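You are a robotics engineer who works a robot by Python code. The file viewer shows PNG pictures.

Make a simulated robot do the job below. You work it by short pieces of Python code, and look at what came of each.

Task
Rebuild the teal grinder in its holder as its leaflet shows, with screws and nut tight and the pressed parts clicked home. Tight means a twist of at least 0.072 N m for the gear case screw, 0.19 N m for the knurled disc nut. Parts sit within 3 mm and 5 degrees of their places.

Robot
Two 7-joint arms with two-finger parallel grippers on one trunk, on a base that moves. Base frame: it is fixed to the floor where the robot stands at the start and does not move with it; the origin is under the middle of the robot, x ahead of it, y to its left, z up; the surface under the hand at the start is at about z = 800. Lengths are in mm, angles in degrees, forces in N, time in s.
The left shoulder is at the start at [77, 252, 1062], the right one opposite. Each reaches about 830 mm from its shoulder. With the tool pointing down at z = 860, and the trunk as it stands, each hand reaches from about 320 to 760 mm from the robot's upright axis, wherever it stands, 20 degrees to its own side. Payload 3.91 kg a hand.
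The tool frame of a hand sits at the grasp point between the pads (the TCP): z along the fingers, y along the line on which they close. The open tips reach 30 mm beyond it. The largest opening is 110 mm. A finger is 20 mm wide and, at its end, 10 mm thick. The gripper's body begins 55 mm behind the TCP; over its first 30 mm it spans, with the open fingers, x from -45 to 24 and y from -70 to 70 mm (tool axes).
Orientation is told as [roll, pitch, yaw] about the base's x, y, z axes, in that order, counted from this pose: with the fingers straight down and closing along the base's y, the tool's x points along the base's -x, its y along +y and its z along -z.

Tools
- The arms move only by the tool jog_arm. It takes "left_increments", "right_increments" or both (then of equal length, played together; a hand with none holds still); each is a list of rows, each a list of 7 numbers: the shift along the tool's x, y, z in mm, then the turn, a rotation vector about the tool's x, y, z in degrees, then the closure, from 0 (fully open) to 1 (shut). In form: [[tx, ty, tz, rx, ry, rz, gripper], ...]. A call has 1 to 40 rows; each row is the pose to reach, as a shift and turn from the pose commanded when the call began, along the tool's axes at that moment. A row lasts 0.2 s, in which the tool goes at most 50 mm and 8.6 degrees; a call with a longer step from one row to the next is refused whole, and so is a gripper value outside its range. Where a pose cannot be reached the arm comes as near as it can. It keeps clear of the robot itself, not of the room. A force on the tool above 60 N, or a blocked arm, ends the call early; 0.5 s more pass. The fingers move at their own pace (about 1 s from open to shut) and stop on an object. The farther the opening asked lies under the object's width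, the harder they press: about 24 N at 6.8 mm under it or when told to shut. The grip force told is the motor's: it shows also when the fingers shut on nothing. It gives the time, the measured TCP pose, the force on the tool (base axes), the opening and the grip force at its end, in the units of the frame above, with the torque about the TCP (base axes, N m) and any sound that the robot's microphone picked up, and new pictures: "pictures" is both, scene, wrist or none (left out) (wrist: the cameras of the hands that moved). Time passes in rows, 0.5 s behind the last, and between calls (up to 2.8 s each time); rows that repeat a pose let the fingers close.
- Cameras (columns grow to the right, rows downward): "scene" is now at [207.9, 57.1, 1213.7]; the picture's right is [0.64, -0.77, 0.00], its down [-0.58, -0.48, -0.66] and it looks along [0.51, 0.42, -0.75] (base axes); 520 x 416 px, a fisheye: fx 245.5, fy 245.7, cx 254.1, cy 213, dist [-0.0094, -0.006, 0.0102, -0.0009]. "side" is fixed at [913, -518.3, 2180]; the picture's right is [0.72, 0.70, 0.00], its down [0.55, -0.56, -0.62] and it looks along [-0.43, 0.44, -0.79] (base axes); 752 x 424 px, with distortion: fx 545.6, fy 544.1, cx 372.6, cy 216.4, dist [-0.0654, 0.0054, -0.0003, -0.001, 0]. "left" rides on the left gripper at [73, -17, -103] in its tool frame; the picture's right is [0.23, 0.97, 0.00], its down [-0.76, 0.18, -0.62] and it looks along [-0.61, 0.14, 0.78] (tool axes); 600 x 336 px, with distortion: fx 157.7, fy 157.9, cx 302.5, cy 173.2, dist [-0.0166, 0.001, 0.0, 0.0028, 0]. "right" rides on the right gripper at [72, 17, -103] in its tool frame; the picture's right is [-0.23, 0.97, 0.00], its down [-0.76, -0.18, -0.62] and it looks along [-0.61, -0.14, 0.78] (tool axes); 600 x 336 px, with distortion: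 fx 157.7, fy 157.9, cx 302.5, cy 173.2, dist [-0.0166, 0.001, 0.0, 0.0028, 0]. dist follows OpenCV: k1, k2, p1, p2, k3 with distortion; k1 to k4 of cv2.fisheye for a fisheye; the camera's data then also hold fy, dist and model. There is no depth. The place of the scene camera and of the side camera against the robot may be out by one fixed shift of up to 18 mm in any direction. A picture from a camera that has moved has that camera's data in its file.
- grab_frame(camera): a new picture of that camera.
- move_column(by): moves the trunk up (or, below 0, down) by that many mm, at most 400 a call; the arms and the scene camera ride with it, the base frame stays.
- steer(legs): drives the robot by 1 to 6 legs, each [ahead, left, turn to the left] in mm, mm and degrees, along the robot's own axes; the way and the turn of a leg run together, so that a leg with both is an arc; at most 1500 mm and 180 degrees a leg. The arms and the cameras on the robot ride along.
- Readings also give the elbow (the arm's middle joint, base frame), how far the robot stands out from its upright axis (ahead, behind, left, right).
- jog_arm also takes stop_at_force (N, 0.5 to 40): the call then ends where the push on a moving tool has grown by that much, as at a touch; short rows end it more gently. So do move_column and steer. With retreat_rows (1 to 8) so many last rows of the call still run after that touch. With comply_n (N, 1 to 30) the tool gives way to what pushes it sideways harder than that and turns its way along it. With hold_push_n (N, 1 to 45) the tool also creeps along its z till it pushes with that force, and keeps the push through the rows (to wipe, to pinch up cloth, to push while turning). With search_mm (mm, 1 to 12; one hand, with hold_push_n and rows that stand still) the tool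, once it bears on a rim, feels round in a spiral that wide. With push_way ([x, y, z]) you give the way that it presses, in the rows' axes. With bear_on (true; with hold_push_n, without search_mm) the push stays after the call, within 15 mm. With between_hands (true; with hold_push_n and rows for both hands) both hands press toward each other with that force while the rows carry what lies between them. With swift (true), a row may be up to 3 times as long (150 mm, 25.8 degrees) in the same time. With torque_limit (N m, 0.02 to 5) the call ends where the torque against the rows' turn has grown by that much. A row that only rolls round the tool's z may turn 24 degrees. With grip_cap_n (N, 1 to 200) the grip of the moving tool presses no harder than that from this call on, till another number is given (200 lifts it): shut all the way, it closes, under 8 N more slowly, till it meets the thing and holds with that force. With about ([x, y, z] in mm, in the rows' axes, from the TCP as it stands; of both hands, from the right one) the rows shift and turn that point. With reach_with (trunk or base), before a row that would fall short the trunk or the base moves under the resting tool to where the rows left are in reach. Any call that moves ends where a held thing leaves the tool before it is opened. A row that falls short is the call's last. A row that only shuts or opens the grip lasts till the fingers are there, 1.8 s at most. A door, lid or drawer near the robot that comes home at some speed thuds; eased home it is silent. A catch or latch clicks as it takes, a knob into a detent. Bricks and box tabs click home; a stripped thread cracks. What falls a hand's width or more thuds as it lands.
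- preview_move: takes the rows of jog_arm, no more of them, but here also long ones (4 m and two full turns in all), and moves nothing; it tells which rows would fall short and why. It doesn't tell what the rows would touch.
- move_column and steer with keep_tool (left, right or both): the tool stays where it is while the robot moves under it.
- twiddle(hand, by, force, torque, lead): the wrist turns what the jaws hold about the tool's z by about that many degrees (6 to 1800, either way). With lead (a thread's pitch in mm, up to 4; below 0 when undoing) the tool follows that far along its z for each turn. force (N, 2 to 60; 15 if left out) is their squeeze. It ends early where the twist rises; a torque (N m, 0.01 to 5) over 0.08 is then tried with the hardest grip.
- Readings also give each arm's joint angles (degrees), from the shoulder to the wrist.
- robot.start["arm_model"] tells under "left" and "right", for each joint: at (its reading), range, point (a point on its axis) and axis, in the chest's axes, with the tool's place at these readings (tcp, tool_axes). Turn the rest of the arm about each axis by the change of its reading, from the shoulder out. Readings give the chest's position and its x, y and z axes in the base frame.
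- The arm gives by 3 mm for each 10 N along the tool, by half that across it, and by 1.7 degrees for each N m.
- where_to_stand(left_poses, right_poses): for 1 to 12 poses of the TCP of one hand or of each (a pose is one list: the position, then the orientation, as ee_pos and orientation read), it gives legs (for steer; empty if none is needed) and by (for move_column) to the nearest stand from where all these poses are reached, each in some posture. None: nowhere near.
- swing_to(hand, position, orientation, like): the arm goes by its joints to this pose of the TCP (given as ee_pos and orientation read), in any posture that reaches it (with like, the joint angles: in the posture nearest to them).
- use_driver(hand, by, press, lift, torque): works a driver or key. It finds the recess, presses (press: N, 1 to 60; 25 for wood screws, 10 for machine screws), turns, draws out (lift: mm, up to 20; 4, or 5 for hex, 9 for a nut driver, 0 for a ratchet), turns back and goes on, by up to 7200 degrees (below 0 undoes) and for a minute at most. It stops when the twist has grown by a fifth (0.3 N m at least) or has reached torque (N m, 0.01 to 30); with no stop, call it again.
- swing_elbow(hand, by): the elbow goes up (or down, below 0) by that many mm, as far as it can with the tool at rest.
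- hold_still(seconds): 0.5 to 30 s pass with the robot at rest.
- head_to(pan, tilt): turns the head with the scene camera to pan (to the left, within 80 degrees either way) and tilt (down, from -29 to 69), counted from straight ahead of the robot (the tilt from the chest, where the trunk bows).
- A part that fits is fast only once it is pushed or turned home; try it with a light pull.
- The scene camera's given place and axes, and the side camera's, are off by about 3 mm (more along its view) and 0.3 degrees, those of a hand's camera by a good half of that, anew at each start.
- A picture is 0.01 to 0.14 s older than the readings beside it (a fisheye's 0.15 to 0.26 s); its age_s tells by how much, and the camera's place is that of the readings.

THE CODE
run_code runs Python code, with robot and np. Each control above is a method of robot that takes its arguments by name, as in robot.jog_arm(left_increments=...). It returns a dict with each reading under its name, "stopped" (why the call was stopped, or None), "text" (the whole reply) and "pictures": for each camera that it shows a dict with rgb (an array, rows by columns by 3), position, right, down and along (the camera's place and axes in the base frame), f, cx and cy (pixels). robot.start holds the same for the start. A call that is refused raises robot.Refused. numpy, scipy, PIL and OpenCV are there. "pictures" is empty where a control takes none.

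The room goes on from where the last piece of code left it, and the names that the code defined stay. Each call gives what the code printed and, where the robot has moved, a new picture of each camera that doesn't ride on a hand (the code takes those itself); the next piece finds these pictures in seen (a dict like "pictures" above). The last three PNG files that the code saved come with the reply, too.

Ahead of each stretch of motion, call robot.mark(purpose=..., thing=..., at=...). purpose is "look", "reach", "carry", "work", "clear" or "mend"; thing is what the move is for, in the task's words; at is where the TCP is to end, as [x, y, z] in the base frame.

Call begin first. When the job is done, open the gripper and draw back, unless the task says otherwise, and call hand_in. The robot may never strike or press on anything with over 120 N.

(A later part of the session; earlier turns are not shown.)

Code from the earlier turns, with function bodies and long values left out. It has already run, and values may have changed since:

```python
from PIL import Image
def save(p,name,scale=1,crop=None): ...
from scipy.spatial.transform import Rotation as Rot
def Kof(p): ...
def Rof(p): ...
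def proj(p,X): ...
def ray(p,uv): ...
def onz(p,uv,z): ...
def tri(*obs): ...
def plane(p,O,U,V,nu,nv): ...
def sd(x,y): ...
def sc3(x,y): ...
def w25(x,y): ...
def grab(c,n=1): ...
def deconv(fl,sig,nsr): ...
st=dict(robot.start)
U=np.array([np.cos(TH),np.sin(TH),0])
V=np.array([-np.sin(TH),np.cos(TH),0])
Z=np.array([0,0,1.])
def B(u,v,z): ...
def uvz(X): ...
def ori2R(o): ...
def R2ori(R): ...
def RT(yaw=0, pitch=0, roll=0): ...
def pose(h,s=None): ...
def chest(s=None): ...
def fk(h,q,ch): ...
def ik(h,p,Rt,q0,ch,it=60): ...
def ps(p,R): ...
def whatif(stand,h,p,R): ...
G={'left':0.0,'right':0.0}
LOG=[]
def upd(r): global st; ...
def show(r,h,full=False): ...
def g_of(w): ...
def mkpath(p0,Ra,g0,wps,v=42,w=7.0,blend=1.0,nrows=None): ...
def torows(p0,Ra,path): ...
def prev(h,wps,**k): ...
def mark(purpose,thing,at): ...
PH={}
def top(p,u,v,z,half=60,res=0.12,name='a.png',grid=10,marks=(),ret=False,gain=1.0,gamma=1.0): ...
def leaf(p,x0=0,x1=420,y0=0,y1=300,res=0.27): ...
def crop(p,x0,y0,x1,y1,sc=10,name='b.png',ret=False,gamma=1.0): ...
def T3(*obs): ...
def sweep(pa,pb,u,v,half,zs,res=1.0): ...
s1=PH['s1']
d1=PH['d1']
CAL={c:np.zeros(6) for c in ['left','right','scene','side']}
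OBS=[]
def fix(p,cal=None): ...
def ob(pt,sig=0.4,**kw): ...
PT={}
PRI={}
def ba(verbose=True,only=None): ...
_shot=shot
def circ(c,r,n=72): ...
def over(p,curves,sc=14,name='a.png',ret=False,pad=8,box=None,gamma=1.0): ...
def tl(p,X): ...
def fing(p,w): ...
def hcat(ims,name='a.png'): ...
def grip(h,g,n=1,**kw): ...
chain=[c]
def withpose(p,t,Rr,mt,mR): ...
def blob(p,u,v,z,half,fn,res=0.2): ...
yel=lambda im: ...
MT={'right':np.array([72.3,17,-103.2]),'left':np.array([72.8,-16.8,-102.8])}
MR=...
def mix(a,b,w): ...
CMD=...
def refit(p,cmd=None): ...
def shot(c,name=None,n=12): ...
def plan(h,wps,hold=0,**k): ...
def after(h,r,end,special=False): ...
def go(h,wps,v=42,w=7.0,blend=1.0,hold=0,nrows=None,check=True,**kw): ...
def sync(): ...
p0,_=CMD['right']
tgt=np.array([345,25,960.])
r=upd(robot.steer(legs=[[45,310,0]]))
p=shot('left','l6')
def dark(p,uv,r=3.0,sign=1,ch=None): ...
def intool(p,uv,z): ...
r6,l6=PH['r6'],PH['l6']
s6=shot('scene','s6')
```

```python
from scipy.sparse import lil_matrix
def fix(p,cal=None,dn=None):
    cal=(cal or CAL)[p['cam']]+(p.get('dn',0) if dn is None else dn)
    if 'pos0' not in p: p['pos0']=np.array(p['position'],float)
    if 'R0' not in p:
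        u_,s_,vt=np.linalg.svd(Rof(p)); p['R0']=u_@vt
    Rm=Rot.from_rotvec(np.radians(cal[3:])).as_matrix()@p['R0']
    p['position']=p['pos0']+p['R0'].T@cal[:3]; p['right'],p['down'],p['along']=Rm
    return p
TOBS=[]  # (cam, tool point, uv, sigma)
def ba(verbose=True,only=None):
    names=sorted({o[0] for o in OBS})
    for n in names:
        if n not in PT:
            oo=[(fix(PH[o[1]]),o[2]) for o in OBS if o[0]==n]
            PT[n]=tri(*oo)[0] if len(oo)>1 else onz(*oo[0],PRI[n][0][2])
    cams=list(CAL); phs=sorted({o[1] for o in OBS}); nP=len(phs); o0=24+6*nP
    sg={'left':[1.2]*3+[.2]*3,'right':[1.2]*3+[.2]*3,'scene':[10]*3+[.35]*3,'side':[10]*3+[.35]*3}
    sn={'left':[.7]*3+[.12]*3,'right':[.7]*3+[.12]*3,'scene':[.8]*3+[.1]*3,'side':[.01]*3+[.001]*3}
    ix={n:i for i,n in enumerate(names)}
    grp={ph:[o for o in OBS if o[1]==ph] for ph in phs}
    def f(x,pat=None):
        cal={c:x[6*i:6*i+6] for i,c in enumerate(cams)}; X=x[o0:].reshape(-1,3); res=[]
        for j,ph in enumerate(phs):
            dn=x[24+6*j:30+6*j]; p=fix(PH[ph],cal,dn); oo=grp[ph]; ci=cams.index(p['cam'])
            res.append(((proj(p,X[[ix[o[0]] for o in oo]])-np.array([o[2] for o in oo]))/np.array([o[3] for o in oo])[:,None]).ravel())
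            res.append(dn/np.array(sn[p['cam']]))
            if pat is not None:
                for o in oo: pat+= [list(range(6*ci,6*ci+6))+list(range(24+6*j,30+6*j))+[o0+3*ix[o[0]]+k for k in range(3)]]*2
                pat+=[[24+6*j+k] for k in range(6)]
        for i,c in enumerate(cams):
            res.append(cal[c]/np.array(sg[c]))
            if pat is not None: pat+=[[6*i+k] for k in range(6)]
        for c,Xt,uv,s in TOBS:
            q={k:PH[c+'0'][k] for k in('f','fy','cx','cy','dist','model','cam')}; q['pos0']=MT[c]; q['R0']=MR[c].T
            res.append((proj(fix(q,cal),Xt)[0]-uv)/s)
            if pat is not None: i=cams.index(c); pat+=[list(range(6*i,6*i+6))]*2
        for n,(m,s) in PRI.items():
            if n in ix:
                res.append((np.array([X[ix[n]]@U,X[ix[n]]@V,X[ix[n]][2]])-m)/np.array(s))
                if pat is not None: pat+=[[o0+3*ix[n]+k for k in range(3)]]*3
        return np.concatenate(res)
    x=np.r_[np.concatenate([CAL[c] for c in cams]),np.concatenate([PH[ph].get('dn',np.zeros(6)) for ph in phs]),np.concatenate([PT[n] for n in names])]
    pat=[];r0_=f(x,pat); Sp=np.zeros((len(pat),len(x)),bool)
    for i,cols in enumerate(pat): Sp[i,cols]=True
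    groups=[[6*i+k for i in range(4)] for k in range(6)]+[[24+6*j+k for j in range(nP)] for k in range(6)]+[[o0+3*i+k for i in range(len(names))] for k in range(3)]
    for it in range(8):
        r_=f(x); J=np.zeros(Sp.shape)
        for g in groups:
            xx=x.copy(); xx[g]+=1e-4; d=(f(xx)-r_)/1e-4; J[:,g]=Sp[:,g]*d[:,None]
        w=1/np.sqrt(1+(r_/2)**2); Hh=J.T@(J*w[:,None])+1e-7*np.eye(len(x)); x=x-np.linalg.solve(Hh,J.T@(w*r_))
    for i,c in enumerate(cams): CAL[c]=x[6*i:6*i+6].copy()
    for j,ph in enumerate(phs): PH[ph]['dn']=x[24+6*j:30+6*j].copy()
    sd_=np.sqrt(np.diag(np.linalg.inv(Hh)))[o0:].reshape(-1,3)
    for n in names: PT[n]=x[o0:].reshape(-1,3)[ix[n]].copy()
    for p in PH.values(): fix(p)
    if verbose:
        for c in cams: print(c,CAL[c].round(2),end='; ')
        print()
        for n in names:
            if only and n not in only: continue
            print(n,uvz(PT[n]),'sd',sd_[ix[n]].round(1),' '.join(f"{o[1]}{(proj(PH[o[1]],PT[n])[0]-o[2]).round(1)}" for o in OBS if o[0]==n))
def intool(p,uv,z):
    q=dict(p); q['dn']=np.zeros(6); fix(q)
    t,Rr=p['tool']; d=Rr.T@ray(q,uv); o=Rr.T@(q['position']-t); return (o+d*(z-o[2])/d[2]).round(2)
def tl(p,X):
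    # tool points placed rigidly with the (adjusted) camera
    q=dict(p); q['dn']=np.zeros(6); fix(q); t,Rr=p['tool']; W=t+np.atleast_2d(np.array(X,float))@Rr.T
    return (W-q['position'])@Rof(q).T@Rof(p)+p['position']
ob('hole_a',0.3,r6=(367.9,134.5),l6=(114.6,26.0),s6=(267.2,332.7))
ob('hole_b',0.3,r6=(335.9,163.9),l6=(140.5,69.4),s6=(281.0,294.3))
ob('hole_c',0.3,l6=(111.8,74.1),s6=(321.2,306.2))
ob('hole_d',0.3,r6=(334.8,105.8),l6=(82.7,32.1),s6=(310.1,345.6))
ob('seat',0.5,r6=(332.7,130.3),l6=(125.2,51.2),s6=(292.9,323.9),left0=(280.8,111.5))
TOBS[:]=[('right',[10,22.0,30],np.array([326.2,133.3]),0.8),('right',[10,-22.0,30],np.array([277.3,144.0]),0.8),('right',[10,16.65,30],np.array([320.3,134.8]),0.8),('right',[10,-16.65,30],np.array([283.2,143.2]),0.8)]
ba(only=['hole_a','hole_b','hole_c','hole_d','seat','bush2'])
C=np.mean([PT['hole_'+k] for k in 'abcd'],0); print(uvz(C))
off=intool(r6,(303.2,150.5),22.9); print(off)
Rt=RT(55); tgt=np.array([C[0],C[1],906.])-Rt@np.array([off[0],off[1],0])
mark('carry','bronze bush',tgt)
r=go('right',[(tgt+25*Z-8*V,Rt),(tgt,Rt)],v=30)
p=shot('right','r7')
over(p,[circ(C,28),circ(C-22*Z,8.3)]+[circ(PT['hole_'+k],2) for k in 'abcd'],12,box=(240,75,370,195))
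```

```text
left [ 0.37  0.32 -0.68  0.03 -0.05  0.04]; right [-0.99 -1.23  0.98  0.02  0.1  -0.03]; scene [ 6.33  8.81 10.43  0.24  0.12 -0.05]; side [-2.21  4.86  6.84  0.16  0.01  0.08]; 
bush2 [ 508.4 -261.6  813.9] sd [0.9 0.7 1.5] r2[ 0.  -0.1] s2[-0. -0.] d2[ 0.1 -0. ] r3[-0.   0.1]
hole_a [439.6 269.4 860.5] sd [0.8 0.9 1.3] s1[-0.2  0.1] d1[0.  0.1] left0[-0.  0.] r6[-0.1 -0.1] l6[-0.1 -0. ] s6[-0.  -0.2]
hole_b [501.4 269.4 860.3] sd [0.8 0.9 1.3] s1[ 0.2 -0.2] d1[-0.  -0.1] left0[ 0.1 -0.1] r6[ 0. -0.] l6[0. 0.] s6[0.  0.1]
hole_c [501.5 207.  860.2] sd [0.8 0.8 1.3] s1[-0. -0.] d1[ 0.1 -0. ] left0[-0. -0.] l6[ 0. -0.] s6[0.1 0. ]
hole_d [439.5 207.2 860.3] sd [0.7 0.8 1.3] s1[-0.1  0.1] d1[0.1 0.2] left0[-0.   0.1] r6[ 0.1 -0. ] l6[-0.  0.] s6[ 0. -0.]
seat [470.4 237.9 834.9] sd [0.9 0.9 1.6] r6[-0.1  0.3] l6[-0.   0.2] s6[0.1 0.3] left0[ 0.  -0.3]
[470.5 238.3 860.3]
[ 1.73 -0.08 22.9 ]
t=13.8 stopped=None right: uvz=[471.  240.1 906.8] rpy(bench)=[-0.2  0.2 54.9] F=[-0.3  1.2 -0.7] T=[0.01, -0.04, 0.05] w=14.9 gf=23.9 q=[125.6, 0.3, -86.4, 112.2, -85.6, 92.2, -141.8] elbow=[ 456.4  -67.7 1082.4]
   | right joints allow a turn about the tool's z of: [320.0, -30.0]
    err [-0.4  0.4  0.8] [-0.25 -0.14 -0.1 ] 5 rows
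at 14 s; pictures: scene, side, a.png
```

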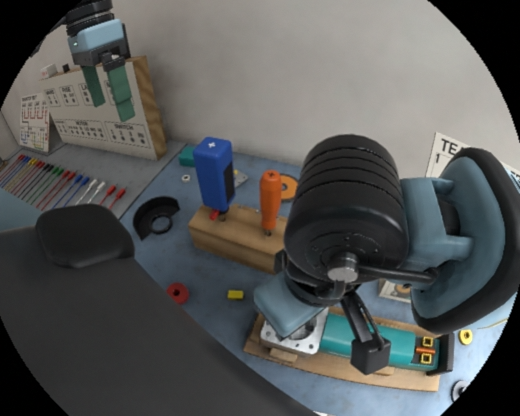

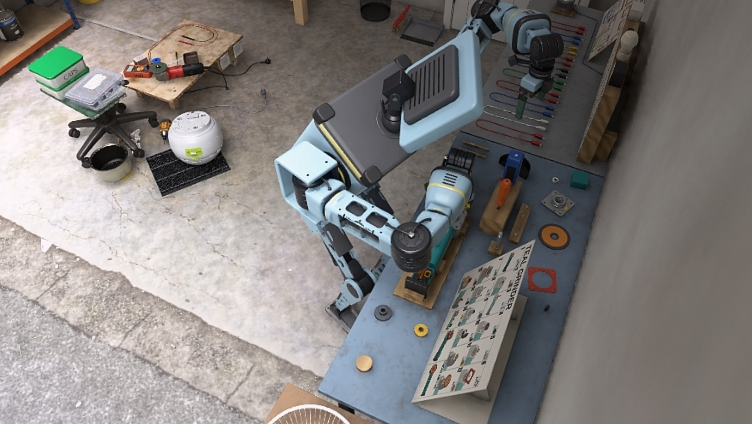

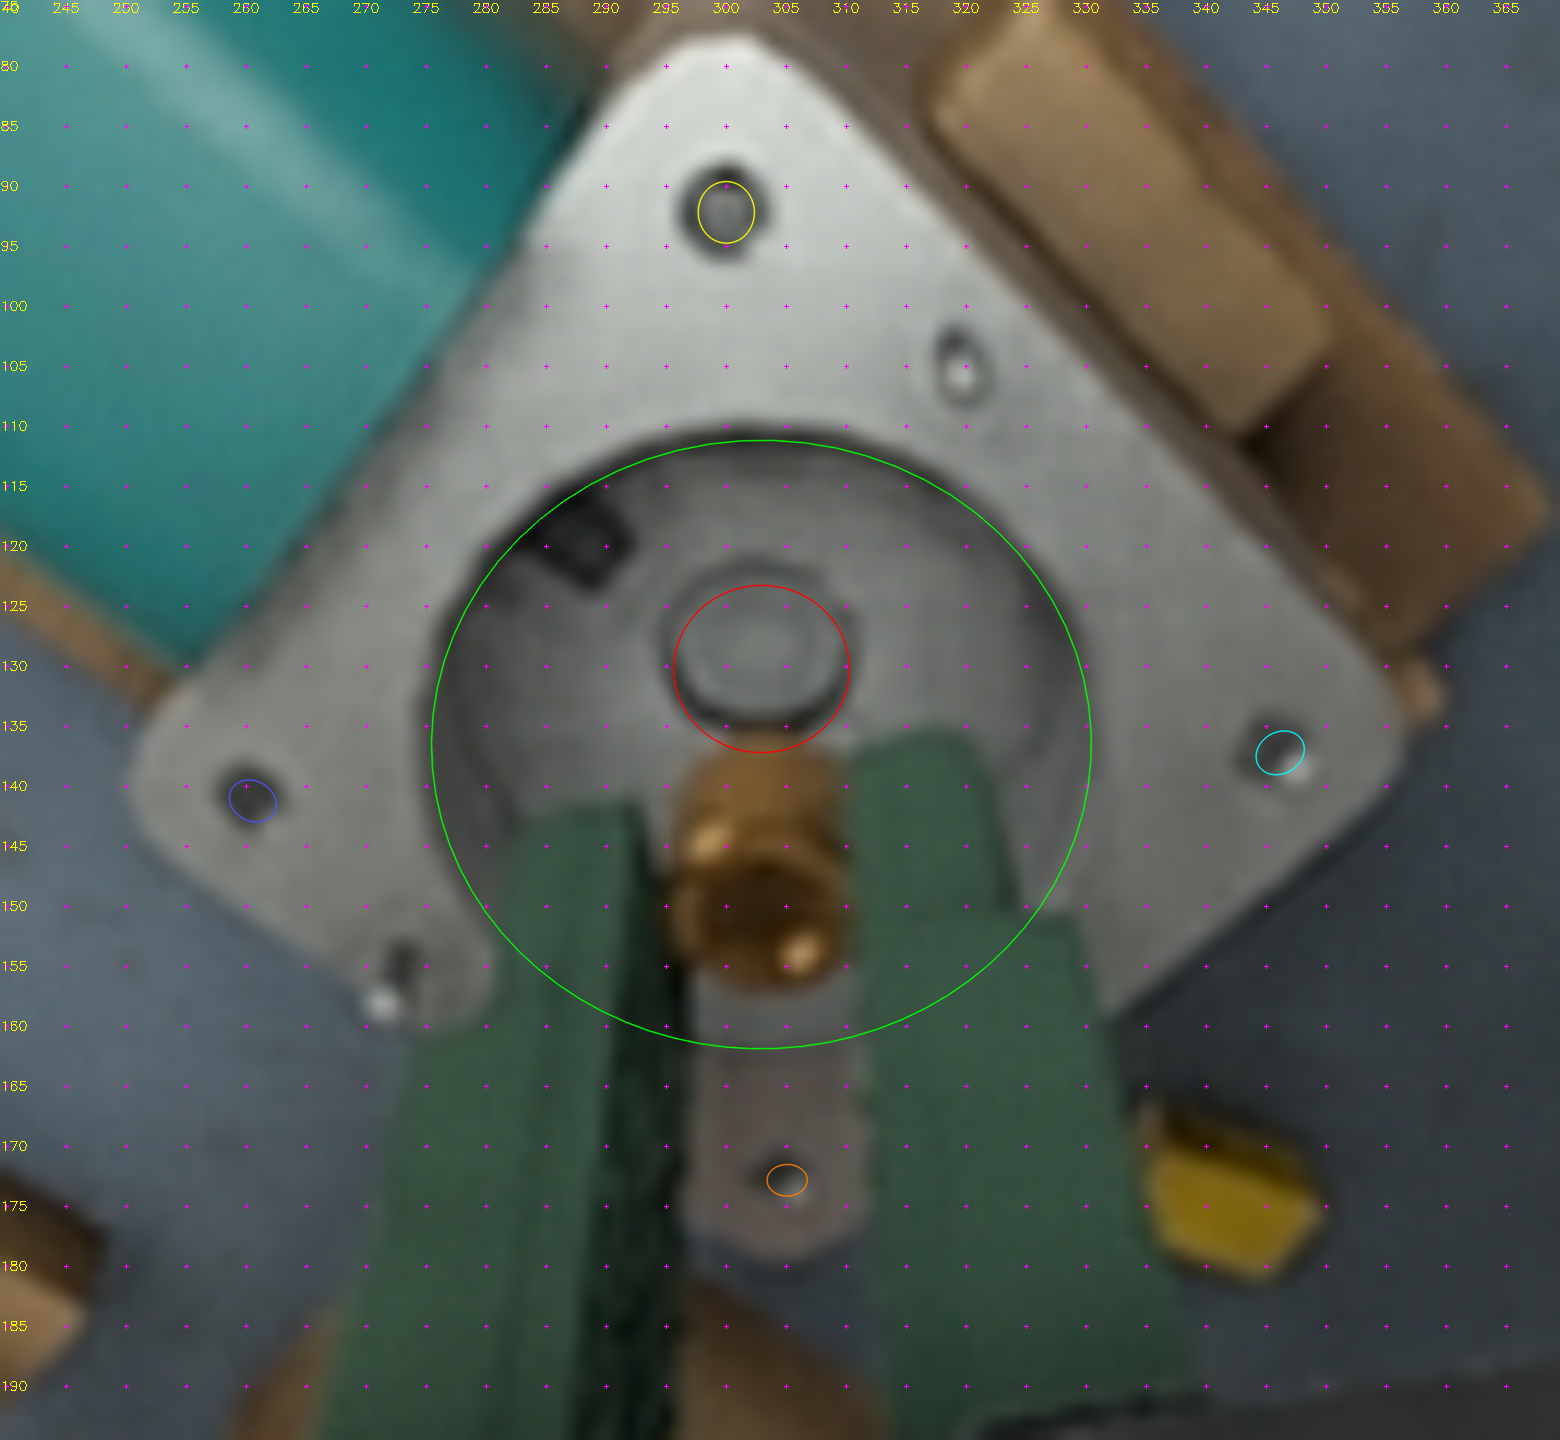

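```python
ob('hole_a',0.3,r7=(345.9,137.3)); ob('hole_b',0.4,r7=(304.7,172.9)); ob('hole_c',0.3,r7=(260.4,141.1)); ob('hole_d',0.3,r7=(299.8,92.2)); ob('seat',0.5,r7=(302.7,129.0))
ba(only=['seat'])
C=np.mean([PT['hole_'+k] for k in 'abcd'],0); print(uvz(C))
r7=PH['r7']; off=intool(r7,(303.2,150.5),22.9); bw=tl(r7,[off[0],off[1],37])[0]; print(off,uvz(bw))
d=C-bw; d[2]=0; print('shift',uvz(d))
p0,Ra=CMD['right']; q=p0+d
mark('carry','bronze bush',[q[0],q[1],869])
r=go('right',[(np.array([q[0],q[1],880.]),RT(55))],v=20)
r=go('right',[(np.array([q[0],q[1],865.]),RT(55))],v=4,stop_at_force=12)
p=shot('right','r8')
over(p,[circ(C,28),circ(C-24*Z,8.3)]+[circ(PT['hole_'+k],2) for k in 'abcd'],12,box=(240,85,370,195))
```

```text
left [ 0.35  0.34 -0.62  0.03 -0.05  0.04]; right [-0.97 -1.22  0.98  0.02  0.1  -0.01]; scene [ 6.36  8.78 10.51  0.24  0.12 -0.06]; side [-2.31  4.85  7.03  0.16  0.    0.07]; 
seat [470.4 237.9 834.9] sd [0.7 0.8 1.4] r6[-0.   0.3] l6[-0.   0.2] s6[0.  0.2] left0[ 0.  -0.3] r7[-0.1 -0. ]
[470.6 238.2 860.3]
[ 1.72 -0.07 22.9 ] [469.9 238.4 869.5]
shift [ 0.7 -0.2  0. ]
t=14.9 stopped=None right: uvz=[471.2 240.3 879.6] rpy(bench)=[-0.2  0.2 54.9] F=[ 0.  -0.2 -0.2] T=[0.0, 0.01, -0.01] w=14.9 gf=23.9 q=[123.3, 0.4, -89.3, 112.6, -88.8, 90.5, -141.7] elbow=[ 456.   -67.3 1067.8]
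   | right joints allow a turn about the tool's z of: [310.0, -30.0]
    err [-0.8  0.6 -0.4] [-0.25 -0.14 -0.1 ] 3 rows
t=16.5 stopped=stopped in row 6 (right hand): the force on the tool changed by as much as was asked; the commanded pose now lies on the row's line, as far along as the tool got right: uvz=[471.5 239.  870.8] rpy(bench)=[ 0.3 -0.1 54.9] F=[-2.4 -1.4  0.5] T=[-0.09, -0.01, 0.01] w=14.9 gf=23.8 q=[122.3, 0.7, -90.1, 112.6, -89.9, 89.6, -142.1] elbow=[ 456.4  -71.7 1060.9]
   | right joints allow a turn about the tool's z of: [310.0, -30.0]
   | stopped in row 6 (right hand): the force on the tool changed by as much as was asked; the commanded pose now lies on the row's line, as far along as the tool got
    err [-0.5 -0.7  5.8] [ 0.18  0.26 -0.1 ] 6 rows
at 16 s; pictures: scene, side, a.png
```

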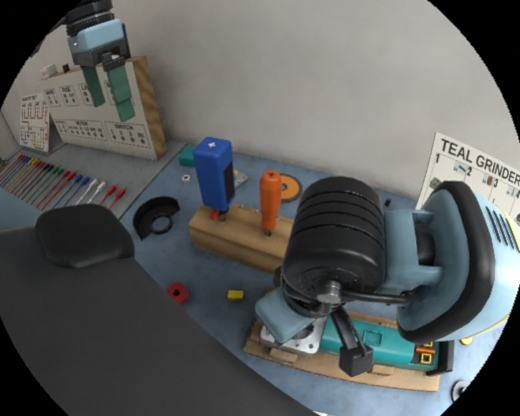

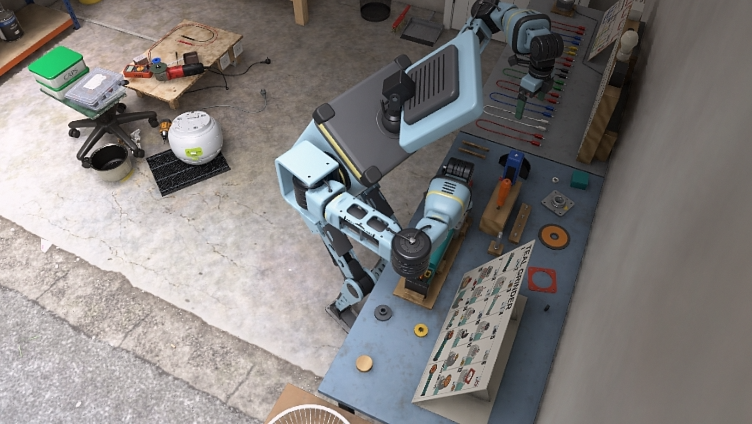

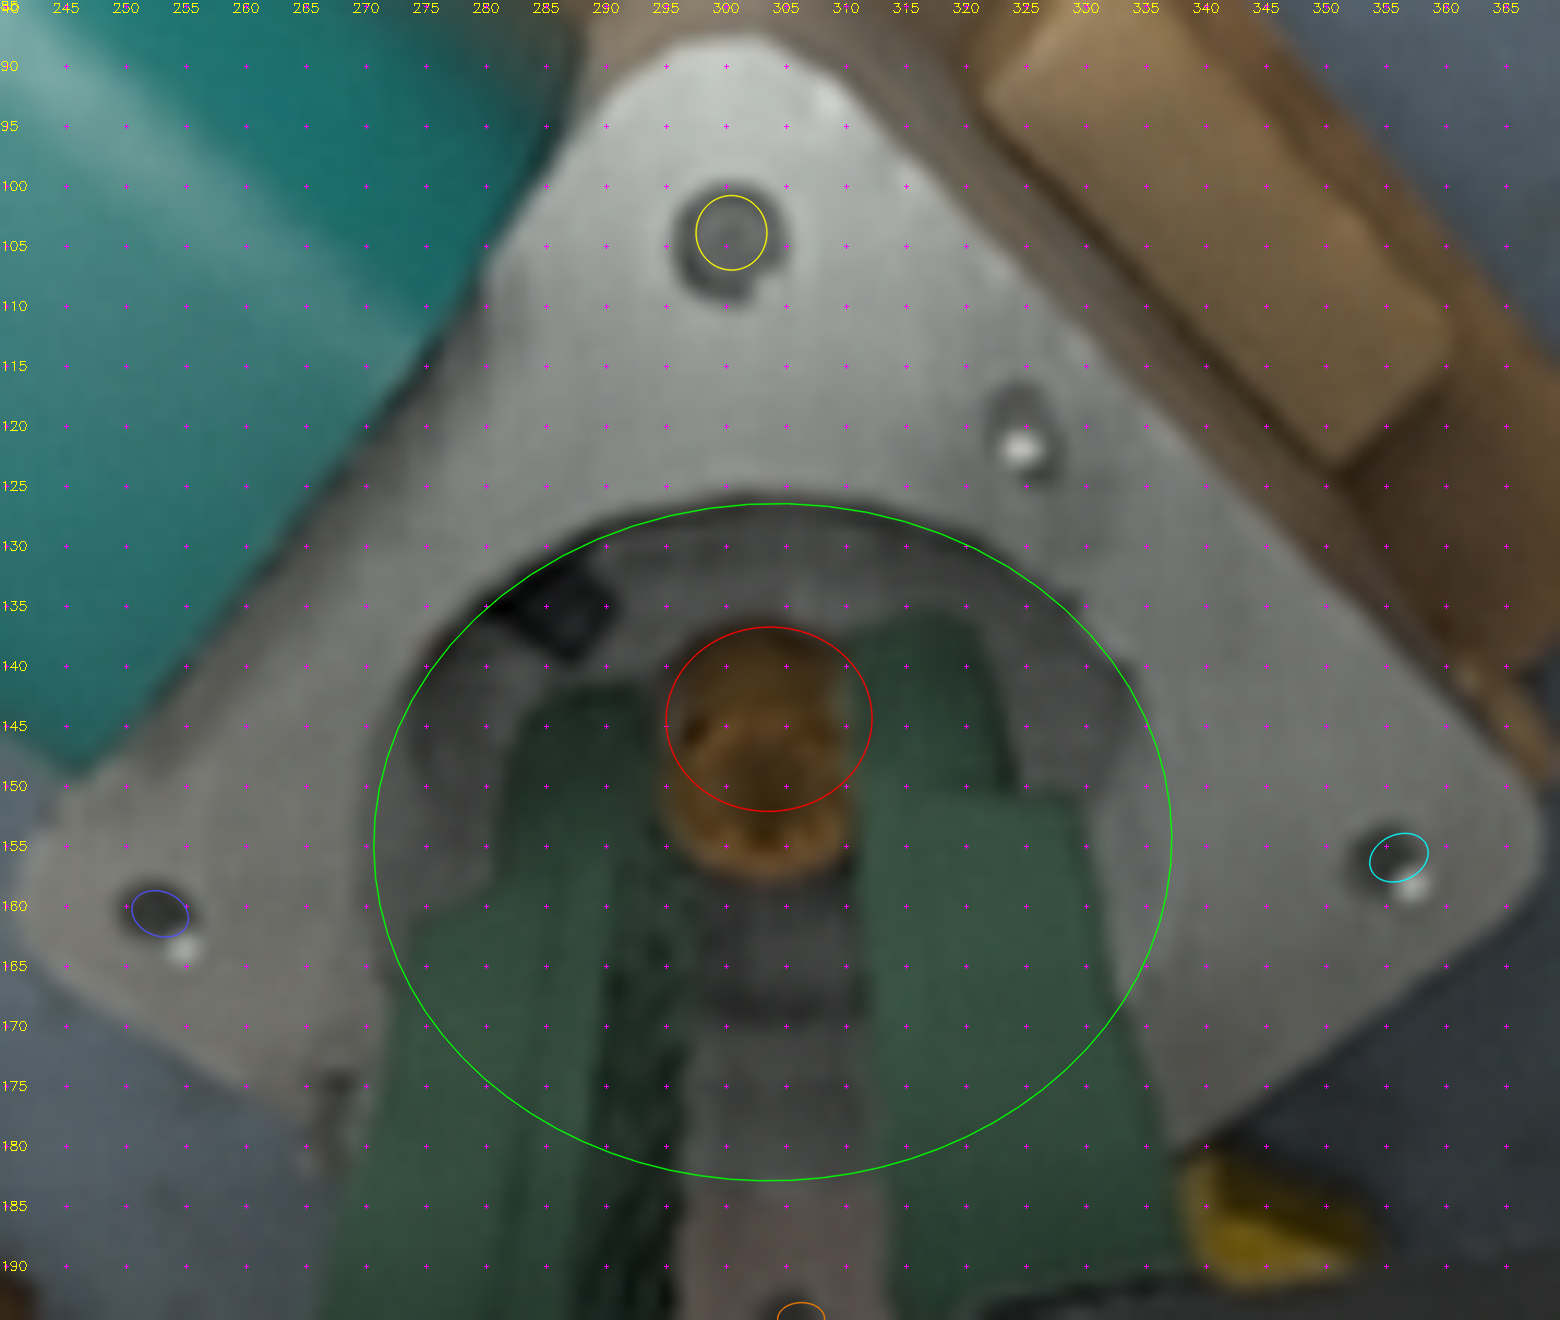

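```python
def push(h,N,n=8,g=None,**kw):
    g=G[h] if g is None else g
    r=upd(robot.jog_arm(**{h+'_increments':[[0,0,0,0,0,0,g]]*n},hold_push_n=N,**kw)); G[h]=g; CMD[h]=pose(h); show(r,h); return r
mark('work','bronze bush',pose('right')[0]-2*Z)
r=push('right',25,8)
p=shot('right','r9')
over(p,[circ(C,28),circ(C-24*Z,8.3)]+[circ(PT['hole_'+k],2) for k in 'abcd'],12,box=(240,85,370,195))
```

```text
t=18.2 stopped=None right: uvz=[472.1 240.9 867.6] rpy(bench)=[ 0.  -0.2 54.9] F=[-4.6 -3.9 24.8] T=[-0.22, 0.01, 0.0] w=14.9 gf=23.8 q=[122.0, 0.5, -90.5, 112.3, -90.5, 89.5, -142.2] elbow=[ 456.6  -68.3 1059.8]
   | right joints allow a turn about the tool's z of: [320.0, -30.0]
at 18 s; pictures: scene, side, a.png
```

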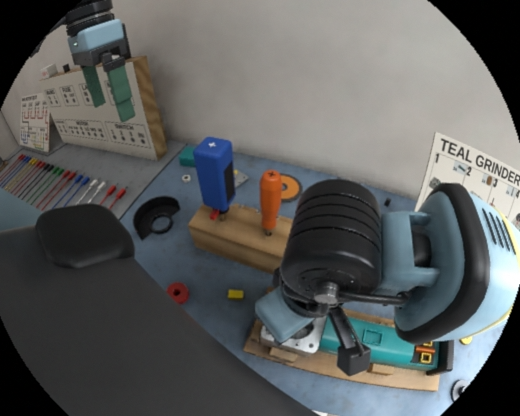

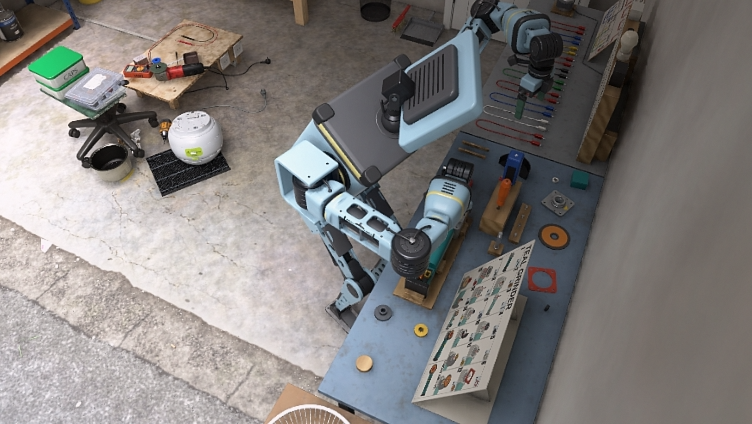

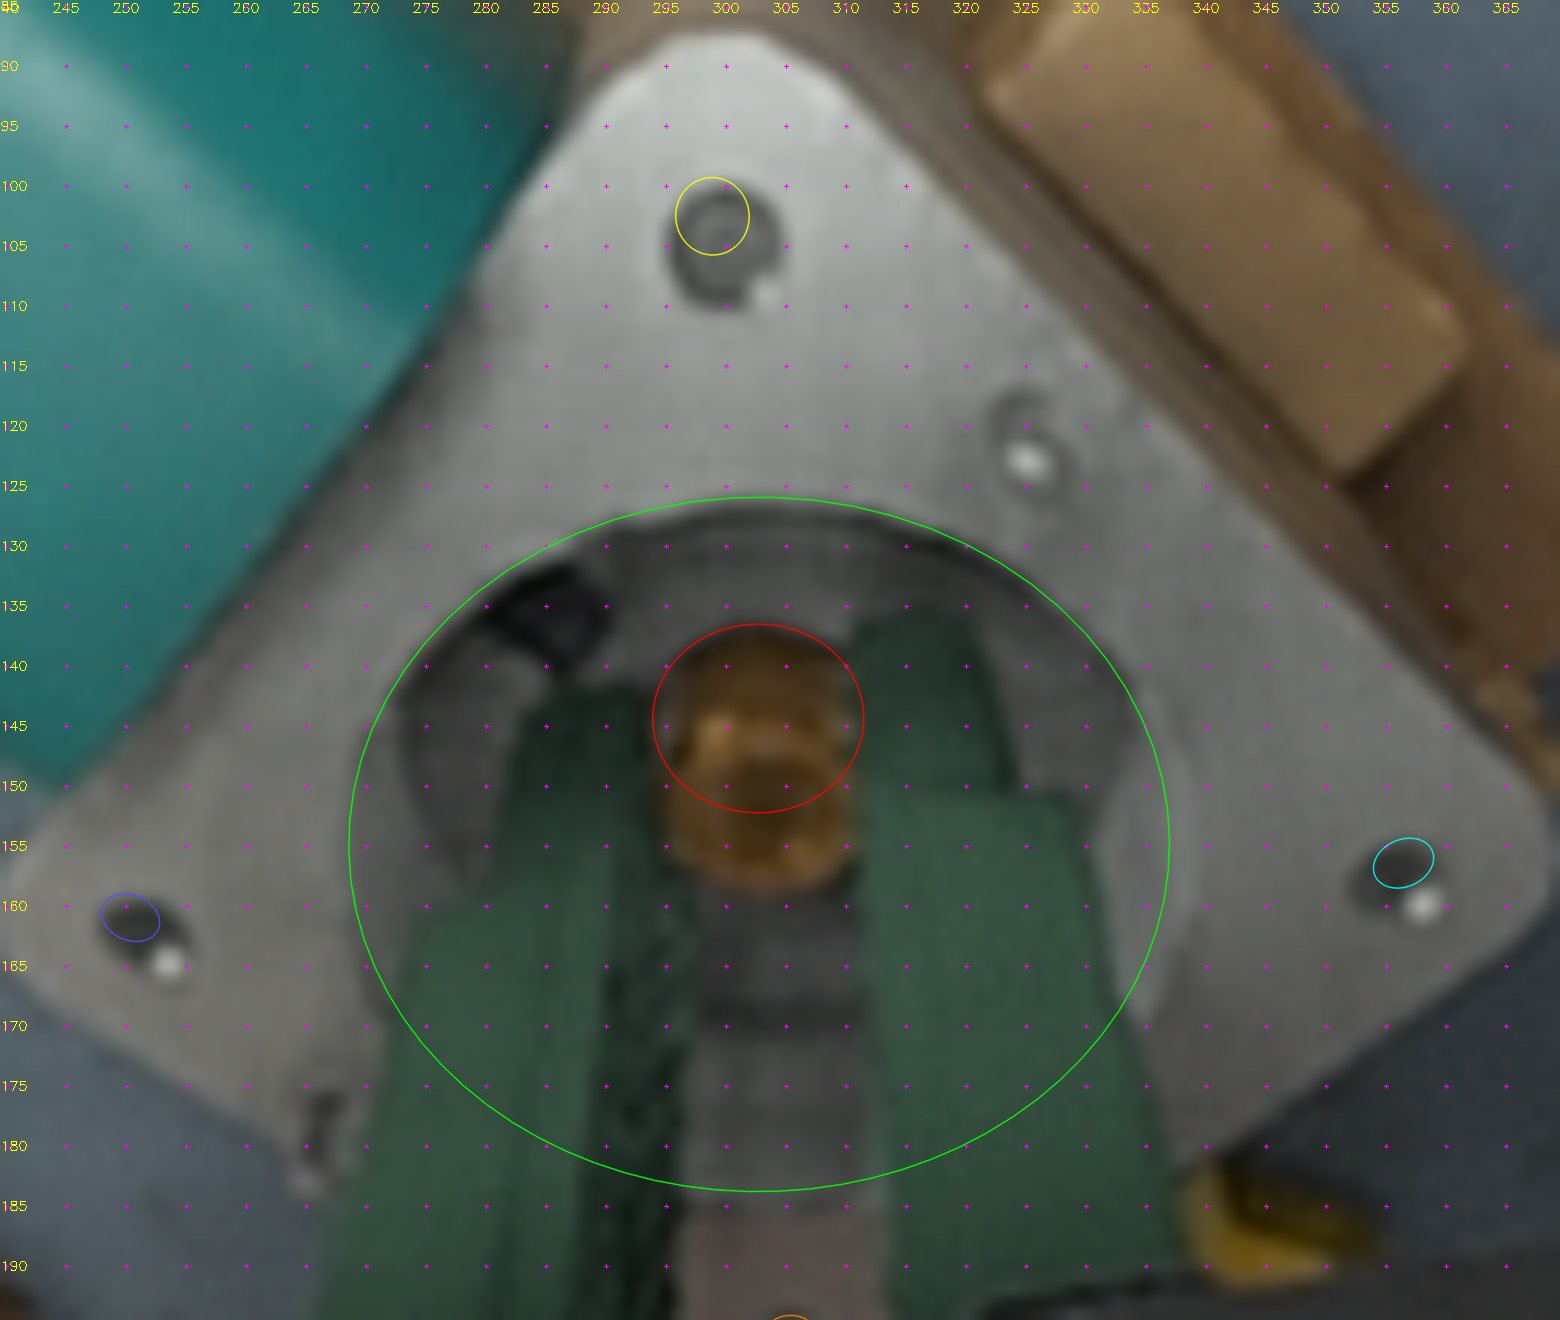

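```python
print(LOG[-2]['text']);print(LOG[-1]['text'])
Cc=np.array([C[0],C[1],0])
cur=[circ(Cc+838*Z,28.5),circ(Cc+838*Z,9.2),circ(Cc+831*Z,8.2)]
hcat([over(q,cur,None,ret=True,pad=3) for q in (r7,r6)],'a.png')
hcat([over(q,cur,None,ret=True,pad=3) for q in (l6,s6)],'b.png')
hcat([over(q,cur,None,ret=True,pad=3) for q in (s1,d1)],'c.png')
```

```text
time: 16.5
left_ee_pos: [363.0, 725.3, 1104.9]
left_orientation: [0.0, -0.1, 0.0]
left_contact_force: [-0.5, -0.5, -0.5]
left_torque: [0.01, -0.03, 0.0]
left_gripper_width: 110.0
left_gripper_force: 0.0
left_joint angles: [53.9, 118.3, 6.3, 120.0, 128.2, -100.1, 29.6]
left_elbow: [90.8, 854.0, 1223.7]
right_ee_pos: [368.0, 379.5, 870.8]
right_orientation: [0.3, -0.1, 73.9]
right_contact_force: [-1.8, -2.1, 0.5]
right_torque: [-0.09, -0.01, 0.01]
right_gripper_width: 14.9
right_gripper_force: 23.8
right_joint angles: [122.3, 0.7, -90.1, 112.6, -89.9, 89.6, -142.1]
right_elbow: [454.9, 80.8, 1060.9]
right joints allow a turn about the tool's z of: [310.0, -30.0]
trunk travel left (down, up): [-325.0, 190.0]
robot x, y, heading: [44.8, 305.6, -0.1]
stands out: [472.0, 312.0, 623.0, 309.0]
chest position: [104.4, 309.2, 1071.6]
chest axes: [[0.8456, 0.0001, -0.5338], [0.0, 1.0, 0.0002], [0.5338, -0.0002, 0.8456]]
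head pan, tilt: [39.5, 49.0]
stopped in row 6 (right hand): the force on the tool changed by as much as was asked; the commanded pose now lies on the row's line, as far along as the tool got
time: 18.2
left_ee_pos: [360.9, 724.2, 1104.6]
left_orientation: [0.0, -0.1, 0.0]
left_contact_force: [-0.1, -0.5, 0.6]
left_mean force: [0.14, 0.16, -0.01]
left_torque: [0.0, -0.01, -0.03]
left_gripper_width: 110.0
left_gripper_force: 0.0
left_joint angles: [53.9, 118.2, 6.3, 120.0, 128.2, -100.1, 29.6]
left_elbow: [93.3, 852.8, 1222.0]
right_ee_pos: [367.9, 381.5, 867.6]
right_orientation: [0.0, -0.2, 73.9]
right_contact_force: [-3.1, -5.2, 24.8]
right_mean force: [-1.63, -4.37, 19.59]
right_torque: [-0.22, 0.01, 0.0]
right_gripper_width: 14.9
right_gripper_force: 23.8
right_joint angles: [122.0, 0.5, -90.5, 112.3, -90.5, 89.5, -142.2]
right_elbow: [454.0, 84.1, 1059.8]
right joints allow a turn about the tool's z of: [320.0, -30.0]
trunk travel left (down, up): [-325.0, 190.0]
robot x, y, heading: [44.8, 305.6, -0.1]
stands out: [472.0, 312.0, 623.0, 309.0]
chest position: [104.0, 308.9, 1071.5]
chest axes: [[0.8461, 0.0003, -0.533], [0.0, 1.0, 0.0006], [0.533, -0.0005, 0.8461]]
head pan, tilt: [39.5, 49.0]
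at 18 s; pictures: a.png, b.png, c.png
```

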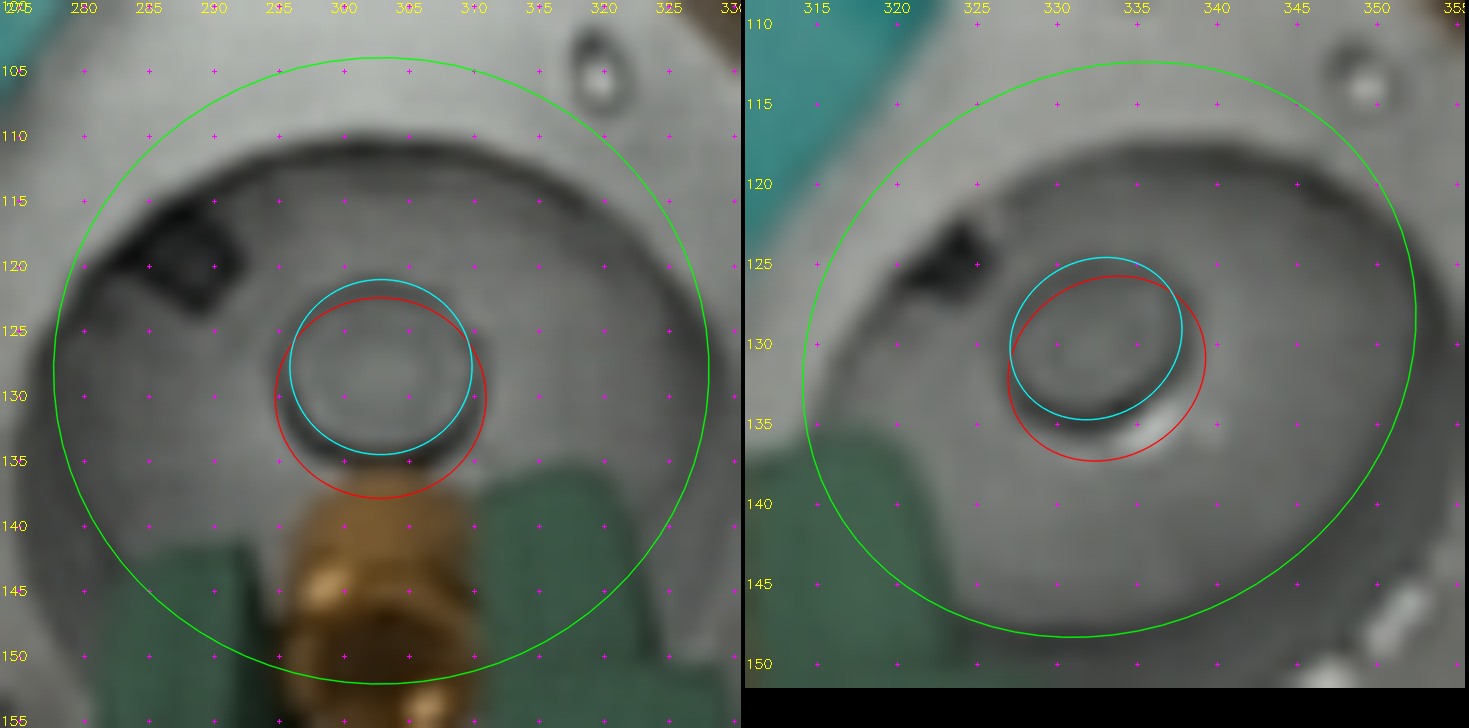

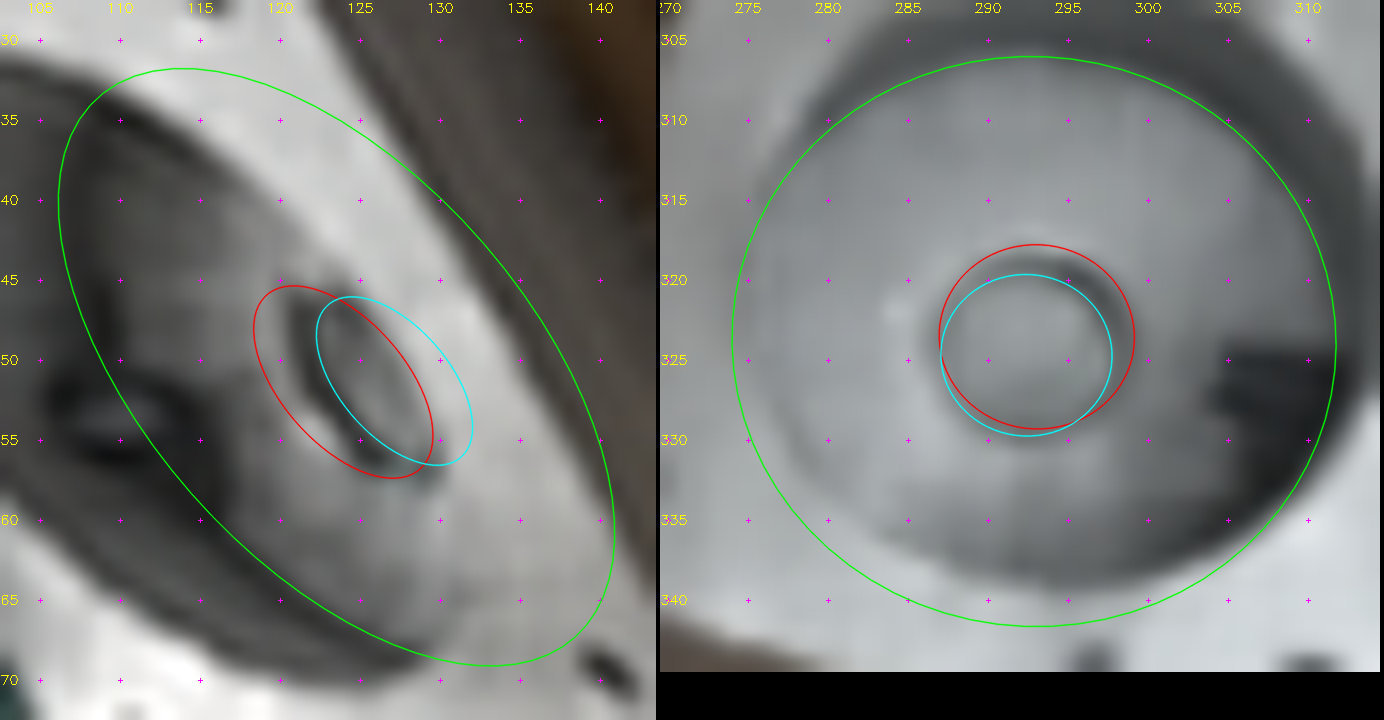

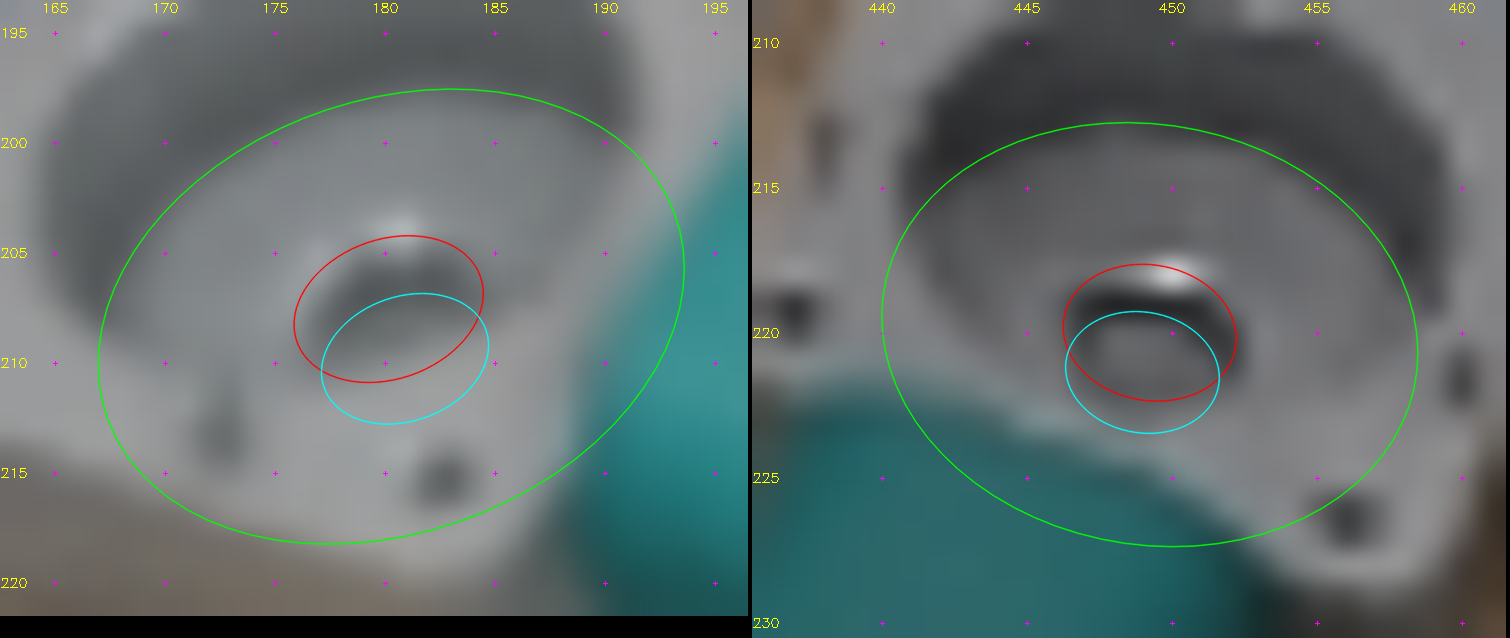

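```python
def tug(h,d=4,N=6,n=3):
    rows=[[0,0,-d*(i+1)/n,0,0,0,G[h]] for i in range(n)]
    r=upd(robot.jog_arm(**{h+'_increments':rows},stop_at_force=N)); CMD[h]=pose(h); show(r,h); return r
mark('work','bronze bush',pose('right')[0]+3*Z)
r=tug('right',4,7)
p=shot('right','r10')
over(p,[circ(C,28),circ(C-24*Z,8.3)]+[circ(PT['hole_'+k],2) for k in 'abcd'],12,box=(240,85,370,195))
```

```text
t=19.0 stopped=None right: uvz=[472.2 240.9 867.6] rpy(bench)=[ 0.1 -0.1 54.9] F=[-3.3 -3.4 14.5] T=[-0.14, 0.01, -0.02] w=14.9 gf=23.8 q=[122.0, 0.5, -90.5, 112.3, -90.4, 89.5, -142.1] elbow=[ 456.6  -68.3 1059.8]
   | right joints allow a turn about the tool's z of: [310.0, -30.0]
at 19 s; pictures: scene, side, a.png
```

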